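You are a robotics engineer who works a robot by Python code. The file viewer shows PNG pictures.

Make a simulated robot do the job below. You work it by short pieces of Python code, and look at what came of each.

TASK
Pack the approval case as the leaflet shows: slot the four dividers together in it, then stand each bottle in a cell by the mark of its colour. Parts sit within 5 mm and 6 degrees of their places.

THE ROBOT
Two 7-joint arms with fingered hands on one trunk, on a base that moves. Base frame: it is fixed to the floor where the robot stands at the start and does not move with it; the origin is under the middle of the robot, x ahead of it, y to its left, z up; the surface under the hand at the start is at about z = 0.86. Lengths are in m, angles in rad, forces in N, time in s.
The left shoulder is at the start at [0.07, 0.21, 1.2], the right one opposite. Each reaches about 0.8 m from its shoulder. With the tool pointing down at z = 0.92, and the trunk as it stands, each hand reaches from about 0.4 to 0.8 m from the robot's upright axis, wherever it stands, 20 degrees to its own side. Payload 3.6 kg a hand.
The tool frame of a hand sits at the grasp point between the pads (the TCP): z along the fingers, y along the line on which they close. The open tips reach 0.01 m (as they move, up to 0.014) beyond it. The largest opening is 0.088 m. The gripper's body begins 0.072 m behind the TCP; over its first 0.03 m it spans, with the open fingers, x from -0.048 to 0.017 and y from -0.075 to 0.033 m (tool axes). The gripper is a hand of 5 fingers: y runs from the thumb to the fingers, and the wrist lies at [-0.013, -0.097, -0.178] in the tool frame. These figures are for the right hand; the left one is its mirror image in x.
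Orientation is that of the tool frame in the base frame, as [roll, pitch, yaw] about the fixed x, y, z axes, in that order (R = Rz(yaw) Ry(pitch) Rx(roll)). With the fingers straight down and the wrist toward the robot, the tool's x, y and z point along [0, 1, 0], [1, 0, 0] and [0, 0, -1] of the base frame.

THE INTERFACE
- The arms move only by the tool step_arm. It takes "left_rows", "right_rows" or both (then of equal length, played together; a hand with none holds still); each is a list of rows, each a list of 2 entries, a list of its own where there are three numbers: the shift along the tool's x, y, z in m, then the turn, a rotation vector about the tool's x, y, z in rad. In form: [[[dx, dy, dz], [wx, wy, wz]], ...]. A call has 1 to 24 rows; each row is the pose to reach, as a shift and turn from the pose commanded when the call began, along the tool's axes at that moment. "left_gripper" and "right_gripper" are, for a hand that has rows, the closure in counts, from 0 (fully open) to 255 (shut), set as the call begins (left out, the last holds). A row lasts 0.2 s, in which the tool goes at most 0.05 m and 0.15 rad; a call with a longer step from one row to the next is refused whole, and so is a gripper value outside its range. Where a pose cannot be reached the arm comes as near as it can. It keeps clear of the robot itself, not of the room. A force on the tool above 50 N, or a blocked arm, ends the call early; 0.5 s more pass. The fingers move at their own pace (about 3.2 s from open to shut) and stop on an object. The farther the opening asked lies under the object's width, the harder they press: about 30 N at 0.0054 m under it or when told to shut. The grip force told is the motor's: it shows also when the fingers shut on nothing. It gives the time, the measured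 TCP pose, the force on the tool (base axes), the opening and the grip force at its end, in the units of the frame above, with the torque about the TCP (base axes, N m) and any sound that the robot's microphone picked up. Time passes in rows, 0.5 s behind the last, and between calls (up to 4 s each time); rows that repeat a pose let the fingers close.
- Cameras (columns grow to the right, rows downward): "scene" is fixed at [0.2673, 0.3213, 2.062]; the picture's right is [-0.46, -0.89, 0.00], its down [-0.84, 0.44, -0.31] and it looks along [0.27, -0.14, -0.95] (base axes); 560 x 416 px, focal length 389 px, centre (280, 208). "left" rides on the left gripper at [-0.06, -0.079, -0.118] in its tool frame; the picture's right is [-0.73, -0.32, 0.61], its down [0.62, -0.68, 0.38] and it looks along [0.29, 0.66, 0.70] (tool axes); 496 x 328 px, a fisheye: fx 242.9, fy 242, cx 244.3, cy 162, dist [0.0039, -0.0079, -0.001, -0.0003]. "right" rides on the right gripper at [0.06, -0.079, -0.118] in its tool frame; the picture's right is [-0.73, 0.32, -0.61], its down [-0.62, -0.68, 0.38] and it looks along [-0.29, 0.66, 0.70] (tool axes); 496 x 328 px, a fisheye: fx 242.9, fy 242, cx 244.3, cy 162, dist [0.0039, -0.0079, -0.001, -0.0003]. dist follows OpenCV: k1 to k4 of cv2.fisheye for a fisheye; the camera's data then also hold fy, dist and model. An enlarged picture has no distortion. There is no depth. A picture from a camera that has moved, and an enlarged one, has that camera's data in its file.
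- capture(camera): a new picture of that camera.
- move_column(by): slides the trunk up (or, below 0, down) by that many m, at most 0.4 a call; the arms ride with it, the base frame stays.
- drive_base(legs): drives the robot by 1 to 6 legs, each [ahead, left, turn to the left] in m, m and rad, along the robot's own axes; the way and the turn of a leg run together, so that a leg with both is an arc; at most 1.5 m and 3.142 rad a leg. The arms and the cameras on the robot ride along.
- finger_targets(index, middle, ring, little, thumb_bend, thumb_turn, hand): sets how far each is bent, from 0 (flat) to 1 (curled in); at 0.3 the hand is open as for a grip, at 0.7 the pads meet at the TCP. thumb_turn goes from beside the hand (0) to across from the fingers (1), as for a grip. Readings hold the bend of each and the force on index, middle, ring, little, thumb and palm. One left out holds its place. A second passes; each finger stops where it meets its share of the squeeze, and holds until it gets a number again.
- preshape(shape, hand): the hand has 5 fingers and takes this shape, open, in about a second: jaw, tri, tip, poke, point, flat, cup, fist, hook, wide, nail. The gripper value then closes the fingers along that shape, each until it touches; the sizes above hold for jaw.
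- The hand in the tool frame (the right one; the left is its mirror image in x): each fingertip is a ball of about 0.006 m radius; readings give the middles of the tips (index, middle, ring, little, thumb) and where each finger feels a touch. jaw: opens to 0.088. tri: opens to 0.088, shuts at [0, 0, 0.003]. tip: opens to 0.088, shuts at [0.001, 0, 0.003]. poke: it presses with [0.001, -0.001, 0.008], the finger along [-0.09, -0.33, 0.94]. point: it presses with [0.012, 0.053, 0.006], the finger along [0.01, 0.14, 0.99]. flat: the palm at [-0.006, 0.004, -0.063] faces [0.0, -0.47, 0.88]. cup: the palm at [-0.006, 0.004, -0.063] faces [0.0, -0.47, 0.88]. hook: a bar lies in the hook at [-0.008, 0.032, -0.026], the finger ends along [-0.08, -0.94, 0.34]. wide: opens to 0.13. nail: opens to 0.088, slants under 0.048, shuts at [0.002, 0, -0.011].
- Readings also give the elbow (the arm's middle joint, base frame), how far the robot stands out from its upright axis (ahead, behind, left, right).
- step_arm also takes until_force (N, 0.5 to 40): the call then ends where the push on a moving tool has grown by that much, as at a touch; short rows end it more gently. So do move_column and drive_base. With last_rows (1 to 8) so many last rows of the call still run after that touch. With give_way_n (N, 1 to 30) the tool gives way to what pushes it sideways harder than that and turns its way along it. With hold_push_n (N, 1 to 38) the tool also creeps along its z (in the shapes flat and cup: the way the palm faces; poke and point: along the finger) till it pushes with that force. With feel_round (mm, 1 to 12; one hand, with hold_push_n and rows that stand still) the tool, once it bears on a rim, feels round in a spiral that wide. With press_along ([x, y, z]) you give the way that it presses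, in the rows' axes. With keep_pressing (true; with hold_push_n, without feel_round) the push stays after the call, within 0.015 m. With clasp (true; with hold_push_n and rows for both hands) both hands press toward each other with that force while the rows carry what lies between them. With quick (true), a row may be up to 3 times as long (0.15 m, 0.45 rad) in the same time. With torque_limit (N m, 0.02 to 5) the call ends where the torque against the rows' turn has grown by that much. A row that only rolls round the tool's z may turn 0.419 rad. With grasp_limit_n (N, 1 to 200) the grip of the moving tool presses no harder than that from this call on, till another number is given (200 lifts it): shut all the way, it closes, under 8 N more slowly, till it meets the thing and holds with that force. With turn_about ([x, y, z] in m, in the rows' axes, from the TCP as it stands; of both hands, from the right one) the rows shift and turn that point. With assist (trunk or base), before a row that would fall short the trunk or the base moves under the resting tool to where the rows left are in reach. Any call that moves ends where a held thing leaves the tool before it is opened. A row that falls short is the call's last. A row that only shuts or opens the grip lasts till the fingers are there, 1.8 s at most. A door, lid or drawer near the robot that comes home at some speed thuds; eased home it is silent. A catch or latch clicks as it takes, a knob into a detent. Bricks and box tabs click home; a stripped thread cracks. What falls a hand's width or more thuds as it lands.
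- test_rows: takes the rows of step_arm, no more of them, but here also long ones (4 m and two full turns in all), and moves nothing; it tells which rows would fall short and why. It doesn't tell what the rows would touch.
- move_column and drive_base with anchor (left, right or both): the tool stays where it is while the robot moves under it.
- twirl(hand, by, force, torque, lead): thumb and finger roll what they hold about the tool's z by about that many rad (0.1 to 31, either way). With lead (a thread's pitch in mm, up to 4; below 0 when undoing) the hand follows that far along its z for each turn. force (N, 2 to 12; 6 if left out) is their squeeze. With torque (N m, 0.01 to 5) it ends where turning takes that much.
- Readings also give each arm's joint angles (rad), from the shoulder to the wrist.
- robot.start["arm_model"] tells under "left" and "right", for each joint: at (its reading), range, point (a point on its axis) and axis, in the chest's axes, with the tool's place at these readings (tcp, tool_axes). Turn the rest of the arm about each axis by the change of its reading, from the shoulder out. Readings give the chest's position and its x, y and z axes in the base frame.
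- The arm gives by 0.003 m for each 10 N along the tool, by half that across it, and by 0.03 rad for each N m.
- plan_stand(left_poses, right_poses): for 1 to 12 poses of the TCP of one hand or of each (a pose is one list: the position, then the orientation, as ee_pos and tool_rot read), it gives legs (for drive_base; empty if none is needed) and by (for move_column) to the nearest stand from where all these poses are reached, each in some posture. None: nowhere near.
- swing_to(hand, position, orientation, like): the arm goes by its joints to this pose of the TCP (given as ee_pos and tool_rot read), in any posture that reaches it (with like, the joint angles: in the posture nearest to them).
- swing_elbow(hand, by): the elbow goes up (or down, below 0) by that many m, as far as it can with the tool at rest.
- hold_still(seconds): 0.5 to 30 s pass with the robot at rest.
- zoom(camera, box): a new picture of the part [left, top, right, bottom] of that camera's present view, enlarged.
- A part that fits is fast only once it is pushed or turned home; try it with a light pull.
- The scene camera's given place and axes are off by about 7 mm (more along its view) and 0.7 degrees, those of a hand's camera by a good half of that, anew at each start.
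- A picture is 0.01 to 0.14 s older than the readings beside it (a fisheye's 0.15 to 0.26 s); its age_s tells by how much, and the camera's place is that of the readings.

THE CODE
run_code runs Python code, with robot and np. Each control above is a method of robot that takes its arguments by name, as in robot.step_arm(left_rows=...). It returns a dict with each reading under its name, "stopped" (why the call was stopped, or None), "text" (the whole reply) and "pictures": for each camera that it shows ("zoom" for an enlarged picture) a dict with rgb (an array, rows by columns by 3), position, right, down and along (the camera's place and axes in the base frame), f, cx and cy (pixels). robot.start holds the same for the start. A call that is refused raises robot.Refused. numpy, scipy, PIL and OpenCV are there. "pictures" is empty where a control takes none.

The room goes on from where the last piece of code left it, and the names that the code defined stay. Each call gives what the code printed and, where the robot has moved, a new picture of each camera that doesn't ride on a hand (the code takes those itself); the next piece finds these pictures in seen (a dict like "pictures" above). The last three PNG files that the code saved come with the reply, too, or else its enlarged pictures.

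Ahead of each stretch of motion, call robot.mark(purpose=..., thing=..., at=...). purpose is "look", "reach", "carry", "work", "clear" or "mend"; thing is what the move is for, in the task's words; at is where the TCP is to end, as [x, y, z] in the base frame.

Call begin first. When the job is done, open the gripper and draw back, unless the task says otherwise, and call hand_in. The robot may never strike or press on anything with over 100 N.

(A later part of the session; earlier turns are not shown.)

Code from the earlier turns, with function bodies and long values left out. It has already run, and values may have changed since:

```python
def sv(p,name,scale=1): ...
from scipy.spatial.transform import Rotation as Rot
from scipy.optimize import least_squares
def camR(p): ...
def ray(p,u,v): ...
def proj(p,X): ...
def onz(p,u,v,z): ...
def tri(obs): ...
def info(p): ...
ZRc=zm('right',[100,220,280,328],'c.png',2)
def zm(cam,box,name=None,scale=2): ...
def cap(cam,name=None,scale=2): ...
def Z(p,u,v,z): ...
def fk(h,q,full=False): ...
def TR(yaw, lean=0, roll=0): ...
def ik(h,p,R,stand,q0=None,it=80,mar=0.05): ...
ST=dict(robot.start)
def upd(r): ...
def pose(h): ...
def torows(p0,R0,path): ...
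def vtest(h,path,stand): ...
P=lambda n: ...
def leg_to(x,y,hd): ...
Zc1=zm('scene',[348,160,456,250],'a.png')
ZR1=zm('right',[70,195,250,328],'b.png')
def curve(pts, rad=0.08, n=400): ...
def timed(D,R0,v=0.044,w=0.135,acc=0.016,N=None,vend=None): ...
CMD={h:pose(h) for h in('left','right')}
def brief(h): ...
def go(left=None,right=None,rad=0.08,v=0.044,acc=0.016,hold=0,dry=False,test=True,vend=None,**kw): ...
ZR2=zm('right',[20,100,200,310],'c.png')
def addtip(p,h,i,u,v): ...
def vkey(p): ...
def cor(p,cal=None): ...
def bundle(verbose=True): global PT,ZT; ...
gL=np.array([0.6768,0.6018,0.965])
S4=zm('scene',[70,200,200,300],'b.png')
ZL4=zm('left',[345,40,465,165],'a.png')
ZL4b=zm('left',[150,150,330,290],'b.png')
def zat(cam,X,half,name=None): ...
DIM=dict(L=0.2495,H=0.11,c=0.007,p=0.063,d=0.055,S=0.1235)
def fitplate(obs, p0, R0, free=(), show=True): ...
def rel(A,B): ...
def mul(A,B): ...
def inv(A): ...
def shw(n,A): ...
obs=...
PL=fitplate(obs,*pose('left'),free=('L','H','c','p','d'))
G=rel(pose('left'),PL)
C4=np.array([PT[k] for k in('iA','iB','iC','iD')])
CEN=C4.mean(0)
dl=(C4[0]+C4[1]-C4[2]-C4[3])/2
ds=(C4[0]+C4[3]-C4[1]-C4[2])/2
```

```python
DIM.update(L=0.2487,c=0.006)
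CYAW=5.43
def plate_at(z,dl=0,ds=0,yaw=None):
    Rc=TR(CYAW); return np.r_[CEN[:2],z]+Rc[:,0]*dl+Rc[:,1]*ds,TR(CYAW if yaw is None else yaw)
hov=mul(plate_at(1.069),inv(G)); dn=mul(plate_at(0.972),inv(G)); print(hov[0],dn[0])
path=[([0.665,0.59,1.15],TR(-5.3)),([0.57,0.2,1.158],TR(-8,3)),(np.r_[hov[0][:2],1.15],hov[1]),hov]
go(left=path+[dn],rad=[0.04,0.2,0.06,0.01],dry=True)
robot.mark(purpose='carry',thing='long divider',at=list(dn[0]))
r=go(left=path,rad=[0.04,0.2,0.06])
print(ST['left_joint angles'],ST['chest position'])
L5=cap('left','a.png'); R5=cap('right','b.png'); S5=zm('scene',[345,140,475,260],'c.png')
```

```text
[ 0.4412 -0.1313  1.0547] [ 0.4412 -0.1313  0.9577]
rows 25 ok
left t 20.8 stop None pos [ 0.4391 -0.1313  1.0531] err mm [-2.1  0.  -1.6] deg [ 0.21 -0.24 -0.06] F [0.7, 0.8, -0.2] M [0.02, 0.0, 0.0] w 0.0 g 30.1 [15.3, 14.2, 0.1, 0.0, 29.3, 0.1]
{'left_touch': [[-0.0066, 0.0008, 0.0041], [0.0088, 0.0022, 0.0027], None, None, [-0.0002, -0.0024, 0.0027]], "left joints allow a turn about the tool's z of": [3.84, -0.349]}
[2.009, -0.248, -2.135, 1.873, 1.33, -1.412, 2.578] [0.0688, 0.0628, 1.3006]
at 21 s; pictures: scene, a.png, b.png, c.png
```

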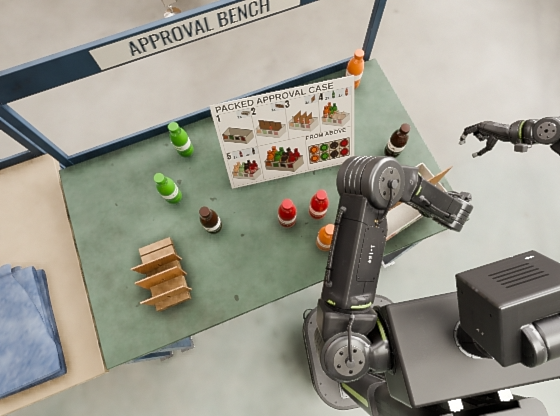

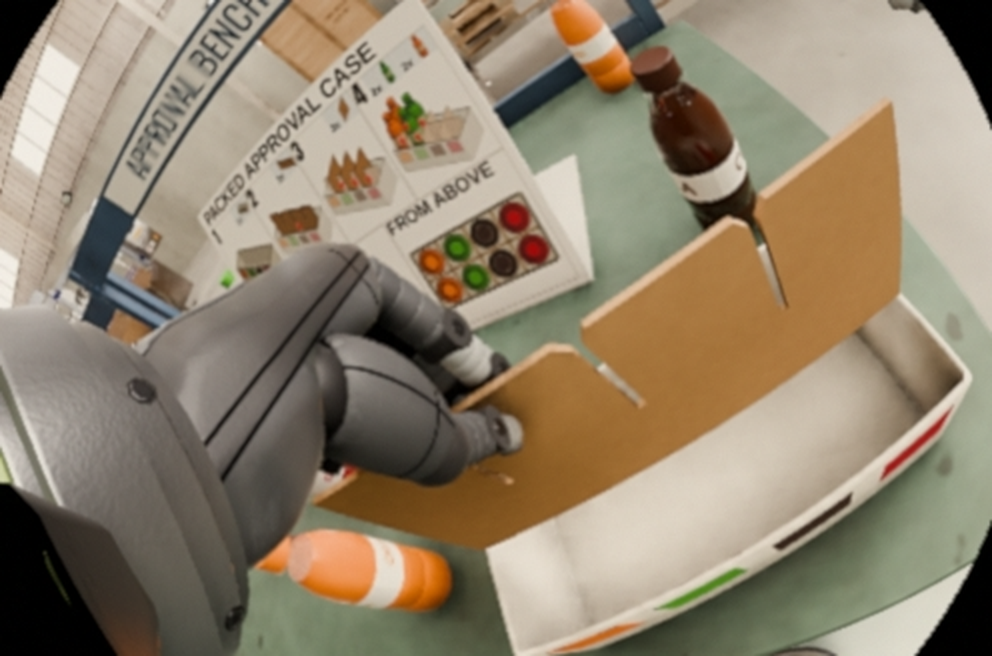

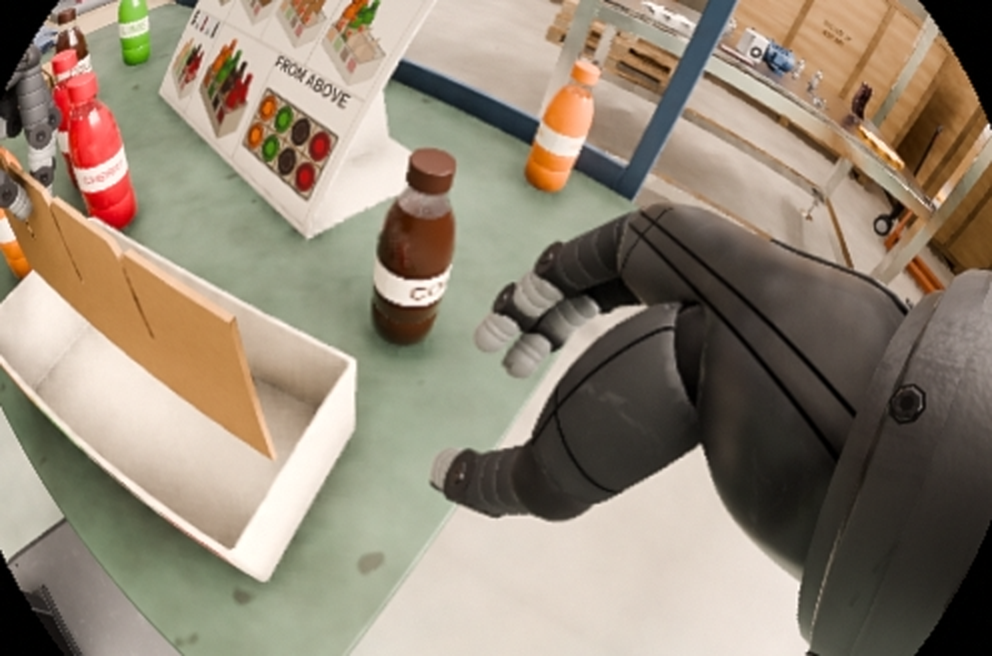

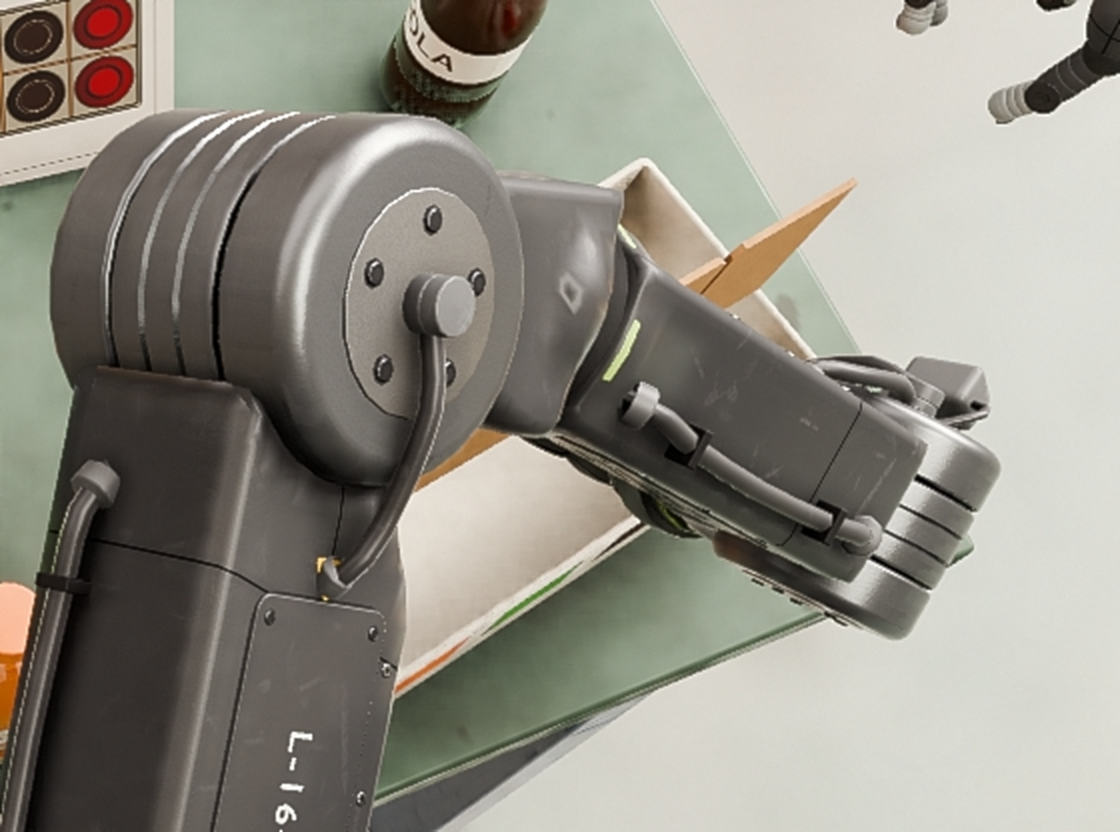

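```python
A5=zm('left',[425,130,496,205],'a.png'); B5=zm('left',[215,250,295,328],'b.png'); C5=zm('right',[95,150,195,295],'c.png')
D5=zm('right',[0,100,70,180]); E5=zm('left',[345,40,465,165]); F5=zm('left',[150,150,330,290])
```

```text
at 21 s; pictures: a.png, b.png, c.png
```

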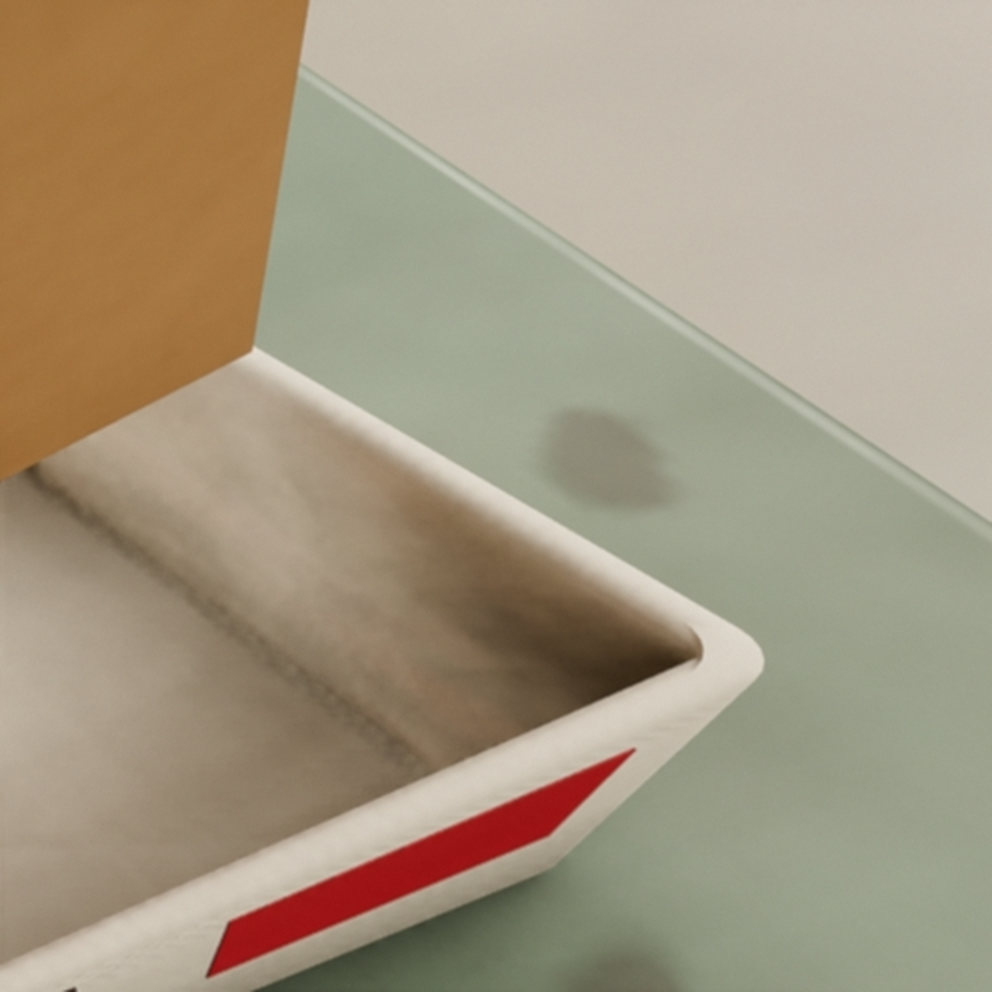

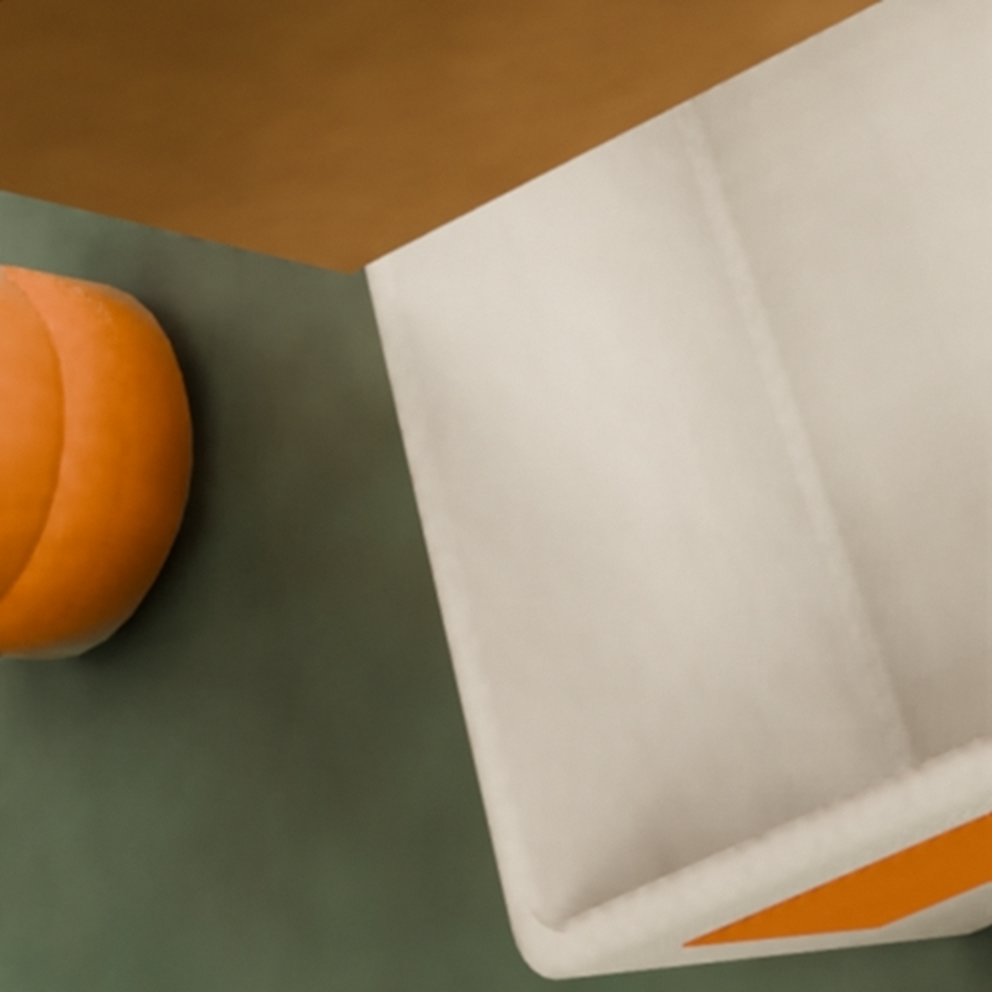

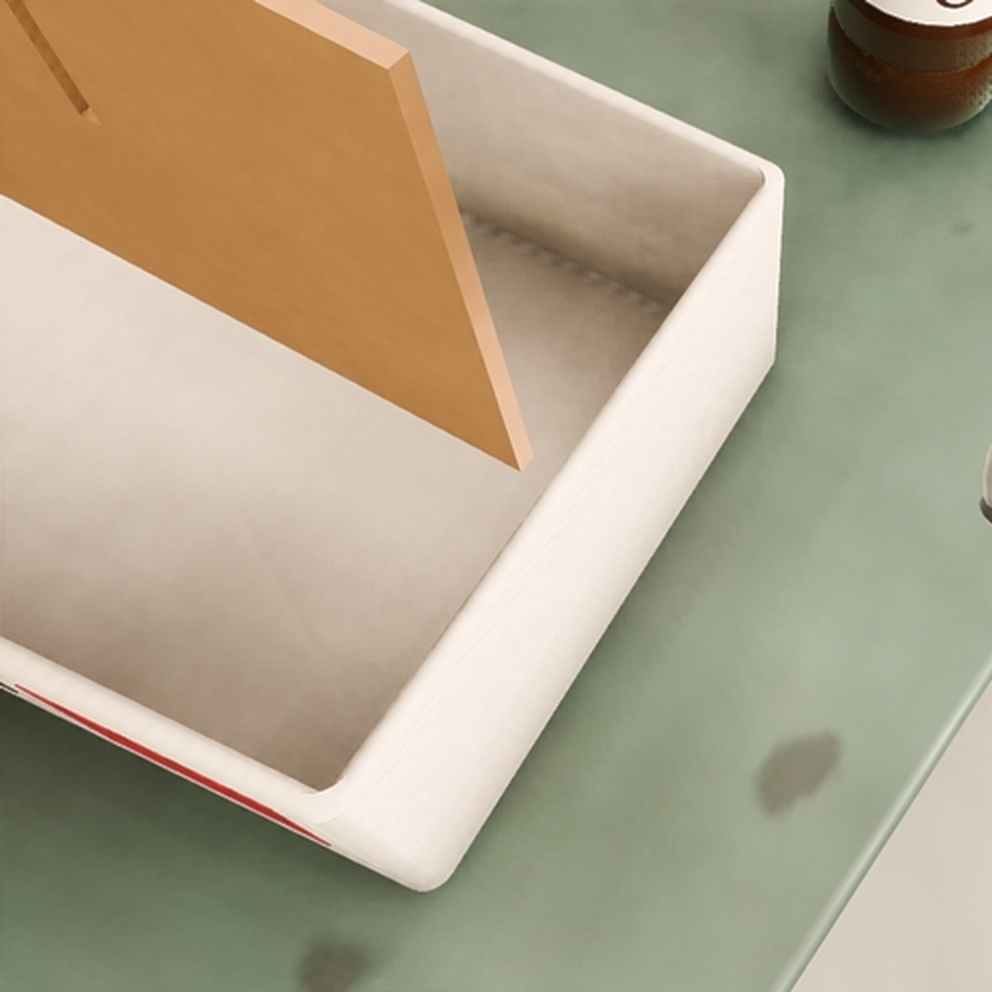

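```python
sv(D5,'a.png',2);sv(E5,'b.png',2);sv(F5,'c.png',2)
```

```text
at 21 s; pictures: a.png, b.png, c.png
```

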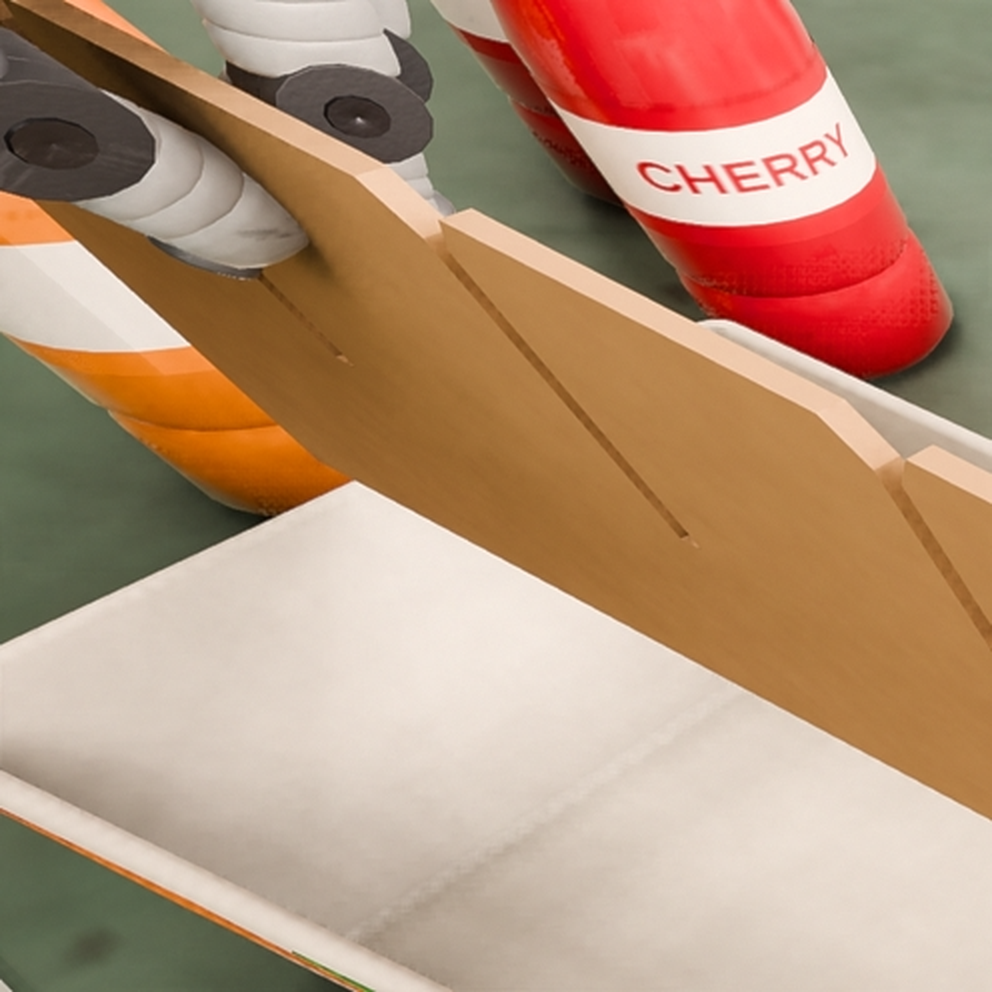

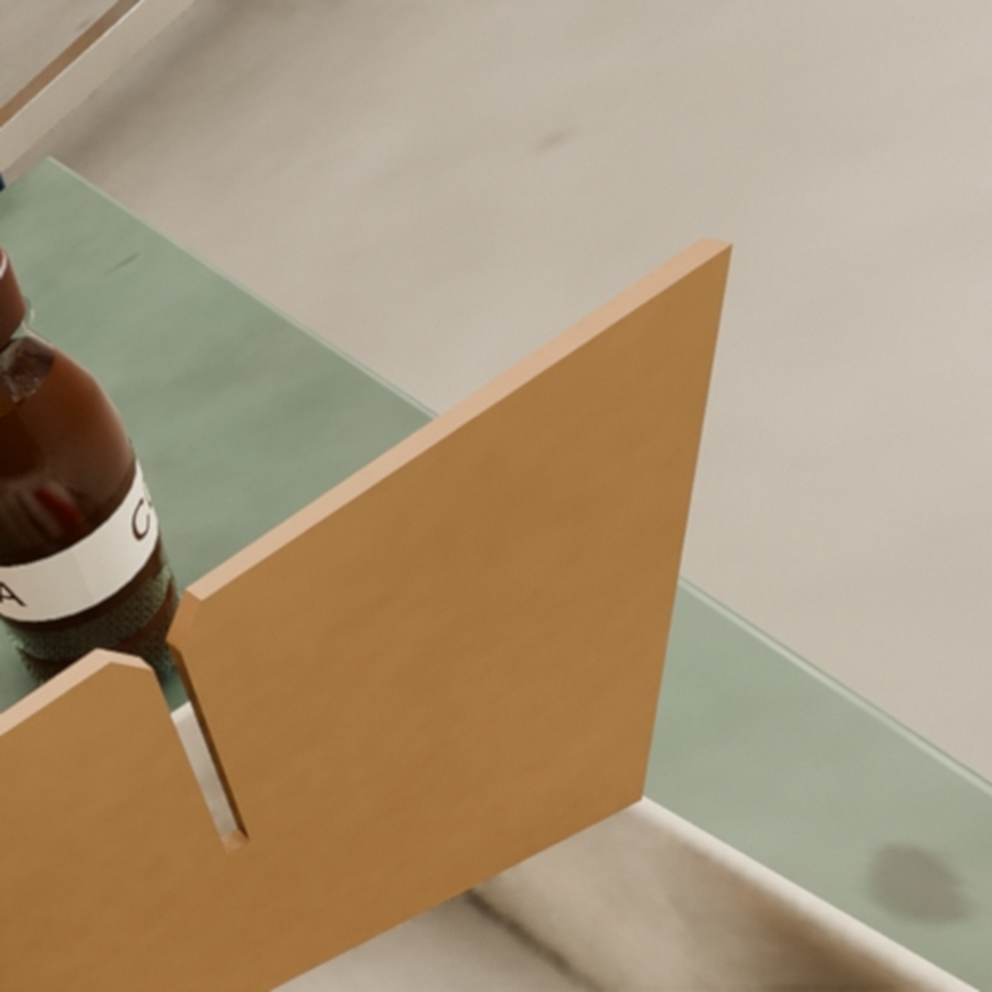

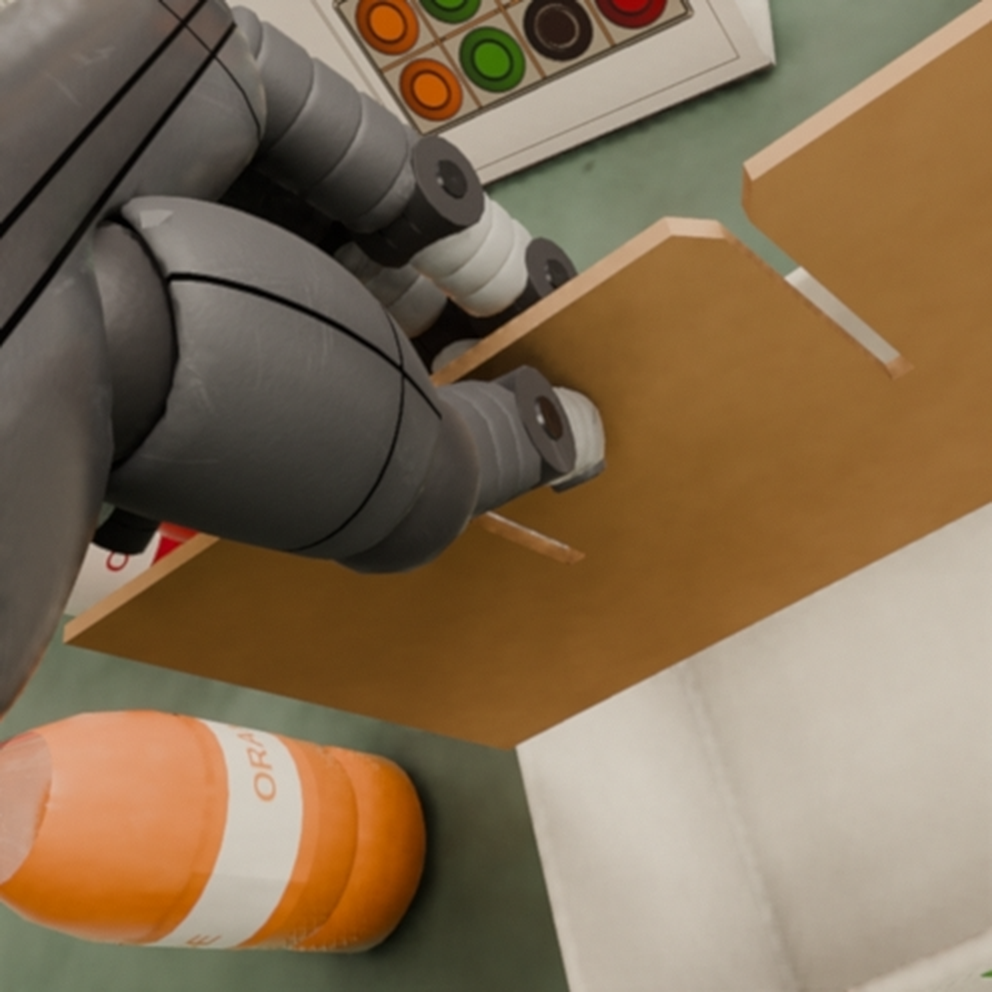

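```python
from scipy.ndimage import map_coordinates, gaussian_filter1d
def edge(p,a,b,w=4,n=25):
    im=p['rgb'].astype(float); a=np.array(a)/2;b=np.array(b)/2; t=(b-a)/np.linalg.norm(b-a); nn=np.array([-t[1],t[0]])
    ss=np.linspace(0,1,n); oo=np.arange(-w,w+.01,.1); off=[]
    for s in ss:
        pr=0
        for k in(-2,-1,0,1,2):
            xy=a+(b-a)*s+t*k+oo[:,None]*nn-0.5
            pr=pr+np.array([map_coordinates(im[:,:,c],[xy[:,1],xy[:,0]],order=1,mode='nearest') for c in range(3)])
        g=np.linalg.norm(gaussian_filter1d(pr,7,axis=1,order=1,mode='nearest'),axis=0); off.append(oo[g.argmax()])
    off=np.array(off); c=least_squares(lambda c:c[0]+c[1]*ss-off,[np.median(off),0],loss='cauchy',f_scale=.2).x
    return 2*(a+nn*c[0]),2*(b+nn*(c[0]+c[1]))
SIL0=[(Zc1,'F',(155,402),(735,31)),(Zc1,'R',(760,35),(995,312)),(Zc1,'N',(700,520),(980,331)),
(ZRc,'F',(420,243),(630,345)),(ZRc,'R',(916,500),(897,620)),(ZRc,'N',(175,705),(815,874)),
(ZR1,'F',(330,337),(790,375)),(ZR1,'N',(185,746),(805,671)),(ZR1,'R',(833,490),(820,655)),
(ZR2,'F',(415,66),(920,299)),(ZR2,'L',(10,241),(385,66)),(ZR2,'R',(915,320),(710,612))]
SIL5=[(A5,'R',(270,360),(720,617)),(A5,'N',(300,833),(680,668)),(B5,'L',(370,285),(508,900)),
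(C5,'F',(430,4),(765,160)),(C5,'R',(750,205),(355,768)),(C5,'N',(10,640),(290,786)),(D5,'L',(10,640),(345,486)),(D5,'F',(740,325),(985,433))]
CS=dict(x=CEN[0],y=CEN[1],yaw=np.radians(CYAW),a=0.127,b=0.064,z=0.948,r=0.0018,m=0.117,zm=0.937,mw=0.045)
def joint(sil,marks,plates,free=(),cfree=('x','y','yaw'),show=True):
    # plates: list of (obs,p0,R0)
    S=[(q,s,e) for q,s,a,b in sil for e in edge(q,a,b,w=2.5)]
    pics=[q for q,_,_ in S]+[o[0] for o in marks]+[o[0] for pl in plates for o in pl[0]]
    views=sorted({vkey(q) for q in pics if q['cam']!='scene'}); nv=len(views); npl=len(plates)
    def mk(q,u,v): return ray(cor(q),u/2,v/2)+(views.index(vkey(q)) if q['cam']!='scene' else nv,)
    rS=[mk(q,*e)+(s,) for q,s,e in S]; rM=[mk(q,u,v)+(compile(m,'','eval'),) for q,u,v,m in marks]; rP=[[mk(q,u,v)+(compile(m,'','eval'),) for q,u,v,m in pl[0]] for pl in plates]
    def un(x):
        vo=np.r_[x[:6*nv].reshape(nv,6),np.zeros((1,6))]; i=6*nv; px=x[i:i+6*npl].reshape(npl,6); i+=6*npl
        D=dict(DIM,t=0.0015); D.update({k:DIM[k]+x[i+j] for j,k in enumerate(free)}); i+=len(free)
        C=dict(CS); C.update({k:CS[k]+x[i+j] for j,k in enumerate(cfree)})
        return vo,px,D,C,[(pl[1]+e[:3],pl[2]@Rot.from_rotvec(e[3:]).as_matrix()) for pl,e in zip(plates,px)]
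    def res(x,det=False):
        vo,px,D,C,PP=un(x); Rv=Rot.from_rotvec(vo[:,3:]).as_matrix(); Rc=TR(np.degrees(C['yaw'])); c=np.array([C['x'],C['y'],C['z']]); l,s=Rc[:,0],Rc[:,1]
        ax={'F':(c+s*C['b'],l),'N':(c-s*C['b'],l),'L':(c+l*C['a'],s),'R':(c-l*C['a'],s)}
        e1=[]
        for k,(o,d,v,sd) in enumerate(rS):
            n=np.cross(Rv[v]@d,ax[sd][1]); n/=np.linalg.norm(n); n*=np.sign(n[2])
            e1.append((o+vo[v,:3]-ax[sd][0])@n-C['r'])
        e2=[np.cross(np.r_[c[:2],C['zm']]-s*(C['b']+C['r'])+l*eval(m,{},C)-o-vo[v,:3],Rv[v]@d) for o,d,v,m in rM]
        e3=[np.cross(P_[0]+P_[1]@np.array(eval(m,{},D),float)-o-vo[v,:3],Rv[v]@d) for P_,rr in zip(PP,rP) for o,d,v,m in rr]
        if det: print('sil',np.round(np.array(e1)*1000,1),'\nmarks',[round(float(np.linalg.norm(e))*1000,1) for e in e2],'\nplate',[round(float(np.linalg.norm(e))*1000,1) for e in e3]); return
        return np.r_[np.array(e1)/0.00025,np.ravel(e2)/0.0003,np.ravel(e3)/0.00025,(vo[:nv]/[.0015,.0015,.0015,.003,.003,.003]).ravel(),(px/[.05,.05,.05,.5,.5,.5]).ravel(),x[6*(nv+npl):]/0.01]
    s=least_squares(res,np.zeros(6*(nv+npl)+len(free)+len(cfree)),x_scale=0.01,loss='soft_l1',f_scale=2); vo,px,D,C,PP=un(s.x)
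    if show:
        res(s.x,True); print({k:round(float(D[k]),4) for k in free},{k:round(float(C[k]),4) for k in cfree})
        for k,v in zip(views,vo): print(k[0],np.round(v*1000,1))
    return PP,D,C
def casefr(C=None):
    C=C or CS; return np.array([C['x'],C['y'],C['z']+C['r']]),TR(np.degrees(C['yaw']))
obs5=[(A5,253,351,'(-L/2,-t,H)'),(B5,350,274,'(L/2,-t,H)'),(C5,388,70,'(-L/2,-t,0)'),(C5,410,52,'(-L/2,t,0)'),(C5,521,472,'(-L/2,-t,H)'),(C5,533,459,'(-L/2,t,H)'),
(E5,733,245,'(-L/2,-t,0)'),(E5,201,601,'(-p-c,-t,0)'),(E5,106,662,'(-p+c,-t,0)'),(F5,752,182,'(-c,-t,0)'),(F5,671,236,'(c,-t,0)'),(F5,65,643,'(L/2,-t,0)'),
(D5,356,176,'(c,-t,0)'),(D5,440,221,'(-c,-t,0)'),(D5,815,411,'(-p+c,-t,0)'),(D5,905,460,'(-p-c,-t,0)'),(S5,856,180,'(-L/2,0,0)')]
marks5=[(A5,636,749,'-m'),(C5,332,846,'-m'),(A5,229,922,'-m+mw'),(C5,14,684,'-m+mw'),(B5,682,945,'m')]
PP,D,C=joint(SIL0+SIL5,marks5,[(obs5,*mul(pose('left'),G))],free=('L','H','c','p'),cfree=tuple(CS))
Q=rel(casefr(C),PP[0]); shw('plate in case',Q); shw('in hand',rel(pose('left'),PP[0]))
for sx in(1,-1): print(np.round((Q[0]+Q[1]@[sx*D['L']/2,0,D['H']])*1000,1))
```

```text
sil [ 0.  -0.  -0.   0.1 -0.1  0.1  0.  -0.   0.  -0.   0.  -0.   0.1 -0.   0.1 -0.   0.1 -0.  -0.   0.  -0.   0.   0.  -0.  -0.   0.  -0.1 -0.1 -0.   0.1 -0.
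 -0.   0.3 -0.2  0.2 -0.1 -0.  -0.1  0.1 -0. ] 
marks [1.2, 7.2, 0.9, 1.8, 0.2] 
plate [0.0, 0.1, 0.2, 0.2, 0.3, 0.1, 0.1, 0.1, 0.3, 0.2, 0.0, 0.1, 0.2, 0.0, 0.2, 0.1, 0.0]
{'L': 0.2492, 'H': 0.1097, 'c': 0.006, 'p': 0.0629} {'x': 0.446, 'y': -0.1717, 'yaw': 0.0958, 'a': 0.1273, 'b': 0.0645, 'z': 0.9479, 'r': 0.002, 'm': 0.119, 'zm': 0.9358, 'mw': 0.0471}
left [-1.  -2.6  0.8  0.7  0.1  0.1]
right [ 1.1  1.1  0.7 -3.5 -0.2  0.3]
right [ 0.  -0.1 -0.2 -0.3  0.2 -0.7]
right [-0.   0.2 -0.4  0.5  0.2  0.2]
right [-0.   0.4 -0.6  0.6  0.2 -0.3]
plate in case [   1.9   -4.7 -118.1] mm [ 0.84 -0.51  2.63] deg
in hand [-39.2  -2.2 -14.2] mm [6.62 0.67 5.44] deg
[125.5  -0.7  -7.3]
[-123.5  -12.1   -9.6]
at 21 s; pictures: none, as the robot has not moved
```

```python
PP,D,C=joint(SIL0+SIL5,[marks5[0],marks5[2],marks5[4]],[(obs5,*mul(pose('left'),G))],free=('L','H','c','p'),cfree=tuple(CS))
CS.update(C); DIM.update(L=0.249)
Q=rel(casefr(),PP[0]); shw('plate in case',Q); print(ST['left_fingertips'],ST['left_bend'])
def incase(l,s,up,R=np.eye(3)): return mul(casefr(),(np.array([l,s,-up]),R))
Gc=rel(CMD['left'],PP[0])   # plate relative to the commanded tool pose
tgt=mul(incase(0,0,0.1125),inv(Gc)); print(tgt[0]-CMD['left'][0])
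go(left=[tgt,mul(incase(0,0,0.023),inv(Gc))],rad=0.001,dry=True)
r=go(left=[tgt],acc=0.005)
print(ST['left_fingertips'],ST['left_joint angles'])
A6=zm('left',[425,130,496,205],'a.png'); B6=zm('left',[215,250,295,328],'b.png'); C6=zm('right',[95,150,195,295],'c.png')
D6=zm('right',[0,100,70,180]); E6=zm('left',[345,40,465,165]); F6=zm('left',[150,150,330,290])
```

```text
sil [ 0.1 -0.  -0.   0.1 -0.1  0.1  0.  -0.1  0.  -0.   0.  -0.   0.  -0.1  0.  -0.1  0.1 -0.  -0.   0.   0.   0.   0.  -0.  -0.1  0.  -0.   0.  -0.1  0.  -0.
 -0.   0.3 -0.2  0.1 -0.1  0.  -0.   0.1 -0. ] 
marks [0.1, 0.1, 0.1] 
plate [0.1, 0.1, 0.1, 0.2, 0.2, 0.2, 0.1, 0.1, 0.3, 0.2, 0.0, 0.1, 0.2, 0.1, 0.2, 0.1, 0.0]
{'L': 0.2491, 'H': 0.1097, 'c': 0.006, 'p': 0.0629} {'x': 0.4459, 'y': -0.1718, 'yaw': 0.0958, 'a': 0.1273, 'b': 0.0645, 'z': 0.9472, 'r': 0.0022, 'm': 0.1161, 'zm': 0.9398, 'mw': 0.0441}
left [-0.9 -2.9  0.4  1.2 -0.2 -0.2]
right [ 1.3  0.9  0.5 -3.7  0.5  0.4]
right [-0.  -0.1 -0.5 -0.6  0.2 -0.8]
right [-0.1  0.4 -0.1  0.8  0.3  0.1]
right [-0.   0.6 -0.1  0.8  0.3 -0.3]
plate in case [   1.7   -4.6 -118.4] mm [ 0.84 -0.49  2.65] deg
[[-0.0078, 0.0027, 0.0035], [0.0069, 0.0062, 0.0031], [0.0211, -0.0033, -0.0551], [0.0313, -0.004, -0.0601], [0.0008, -0.0048, 0.0019]] [0.7, 0.71, 1.0, 1.0, 0.71, 1.0]
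[ 0.0031 -0.0012 -0.0055]
rows 5 ok
left t 21.9 stop None pos [ 0.4425 -0.1311  1.0491] err mm [-1.8  1.4 -0. ] deg [ 0.09 -0.01 -0.06] F [0.6, -0.4, -0.3] M [0.02, 0.01, 0.01] w 0.0 g 29.8 [15.2, 14.3, 0.0, 0.0, 29.5, 0.0]
{'left_touch': [[-0.0074, 0.0005, 0.0031], [0.0083, 0.0014, 0.0025], None, None, [0.0008, -0.0014, 0.0025]], "left joints allow a turn about the tool's z of": [3.84, -0.175]}
[[-0.0078, 0.0027, 0.0035], [0.0069, 0.0062, 0.0031], [0.0211, -0.0033, -0.0551], [0.0313, -0.004, -0.0601], [0.0008, -0.0048, 0.0019]] [2.011, -0.281, -2.157, 1.831, 1.368, -1.412, 2.597]
at 22 s; pictures: scene, a.png, b.png, c.png
```

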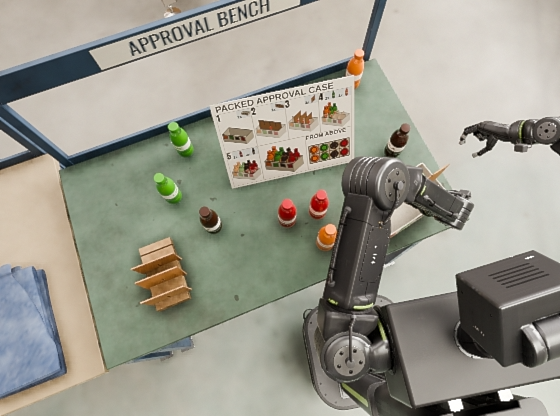

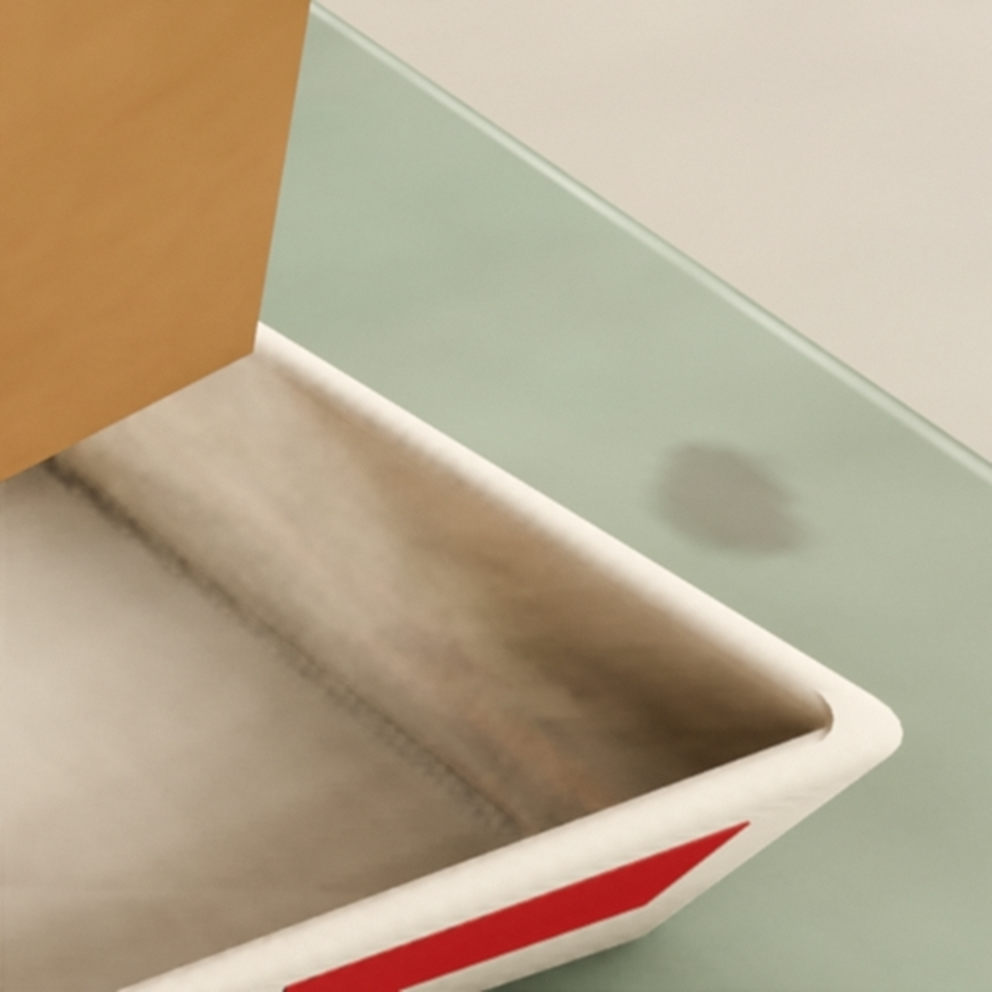

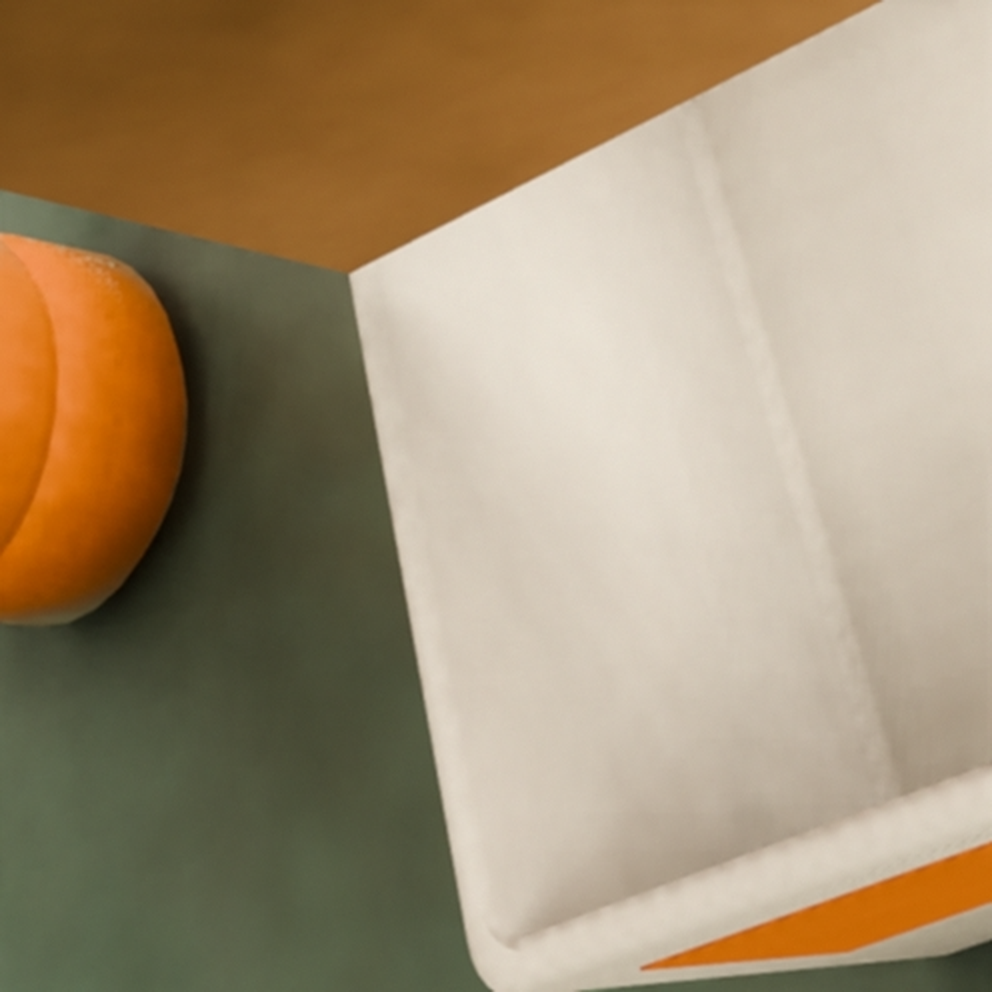

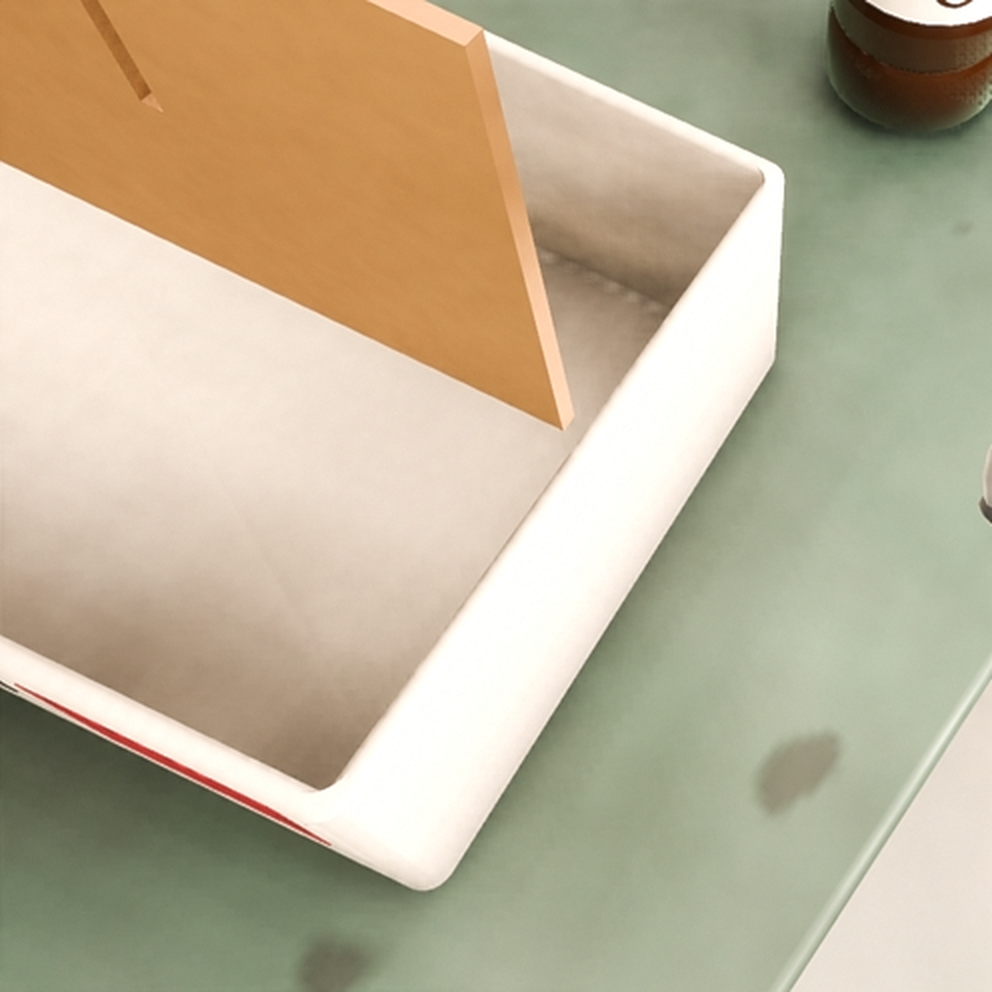

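```python
SIL6=[(A6,'R',(275,333),(860,694)),(A6,'N',(300,921),(800,740)),(B6,'L',(353,290),(463,920)),
(C6,'F',(500,37),(765,160)),(C6,'R',(750,205),(355,768)),(C6,'N',(10,640),(290,786)),(D6,'L',(10,640),(345,486))]
obs6=[(A6,253,351,'(-L/2,-t,H)'),(B6,350,274,'(L/2,-t,H)'),(C6,462,47,'(-L/2,-t,0)'),(C6,483,28,'(-L/2,t,0)'),(C6,563,431,'(-L/2,-t,H)'),(C6,574,418,'(-L/2,t,H)'),
(E6,733,245,'(-L/2,-t,0)'),(E6,201,601,'(-p-c,-t,0)'),(E6,106,662,'(-p+c,-t,0)'),(F6,752,182,'(-c,-t,0)'),(F6,671,236,'(c,-t,0)'),(F6,65,643,'(L/2,-t,0)')]
PP,D,C=joint(SIL6,[(A6,750,822,'-m'),(B6,640,968,'m')],[(obs6,*incase(0,0,0.1125))],cfree=())
Q=rel(casefr(),PP[0]); shw('plate in case',Q)
for sx in(1,-1): print(np.round((Q[0]+Q[1]@[sx*D['L']/2,0,D['H']])*1000,1))
```

```text
sil [-0.  -0.1 -0.   0.1  0.   0.   0.1  0.   0.2 -0.3  0.5 -0.5  0.1 -0. ] 
marks [0.0, 0.1] 
plate [0.2, 0.1, 0.2, 0.2, 0.2, 0.1, 0.1, 0.0, 0.3, 0.1, 0.1, 0.2]
{} {}
left [-3.  -1.3  0.5  1.3  1.4 -5.4]
right [ 1.3  0.8  0.2 -2.8  0.5 -0.3]
plate in case [   1.2   -0.5 -113.4] mm [ 0.13 -0.02  0.24] deg
[125.6  -0.2  -3.3]
[-123.3   -1.3   -3.4]
at 22 s; pictures: none, as the robot has not moved
```

```python
Gc=rel(CMD['left'],PP[0])
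r=go(left=[mul(incase(-0.0001,0,0.1115),inv(Gc)),mul(incase(-0.0001,0,0.105),inv(Gc))],rad=0.001,v=0.003,acc=0.002,until_force=2)
A7=zm('left',[425,130,496,205],'a.png',1); B7=zm('left',[215,250,295,328],'b.png',1); C7=zm('right',[95,150,195,295],'c.png',1)
```

```text
left t 23.1 stop None pos [ 0.4426 -0.132   1.0407] err mm [-2.2  1.8 -0.1] deg [ 0.01  0.05 -0.12] F [0.8, -0.7, 0.3] M [-0.02, 0.01, 0.0] w 0.0 g 30.5 [15.0, 13.4, 0.1, 0.0, 28.3, 0.0]
{'left_touch': [[-0.0069, -0.0001, 0.0026], [0.0067, 0.0023, 0.0026], None, None, [0.0004, -0.0013, 0.0022]], "left joints allow a turn about the tool's z of": [3.84, -0.175]}
at 23 s; pictures: scene, a.png, b.png, c.png
```

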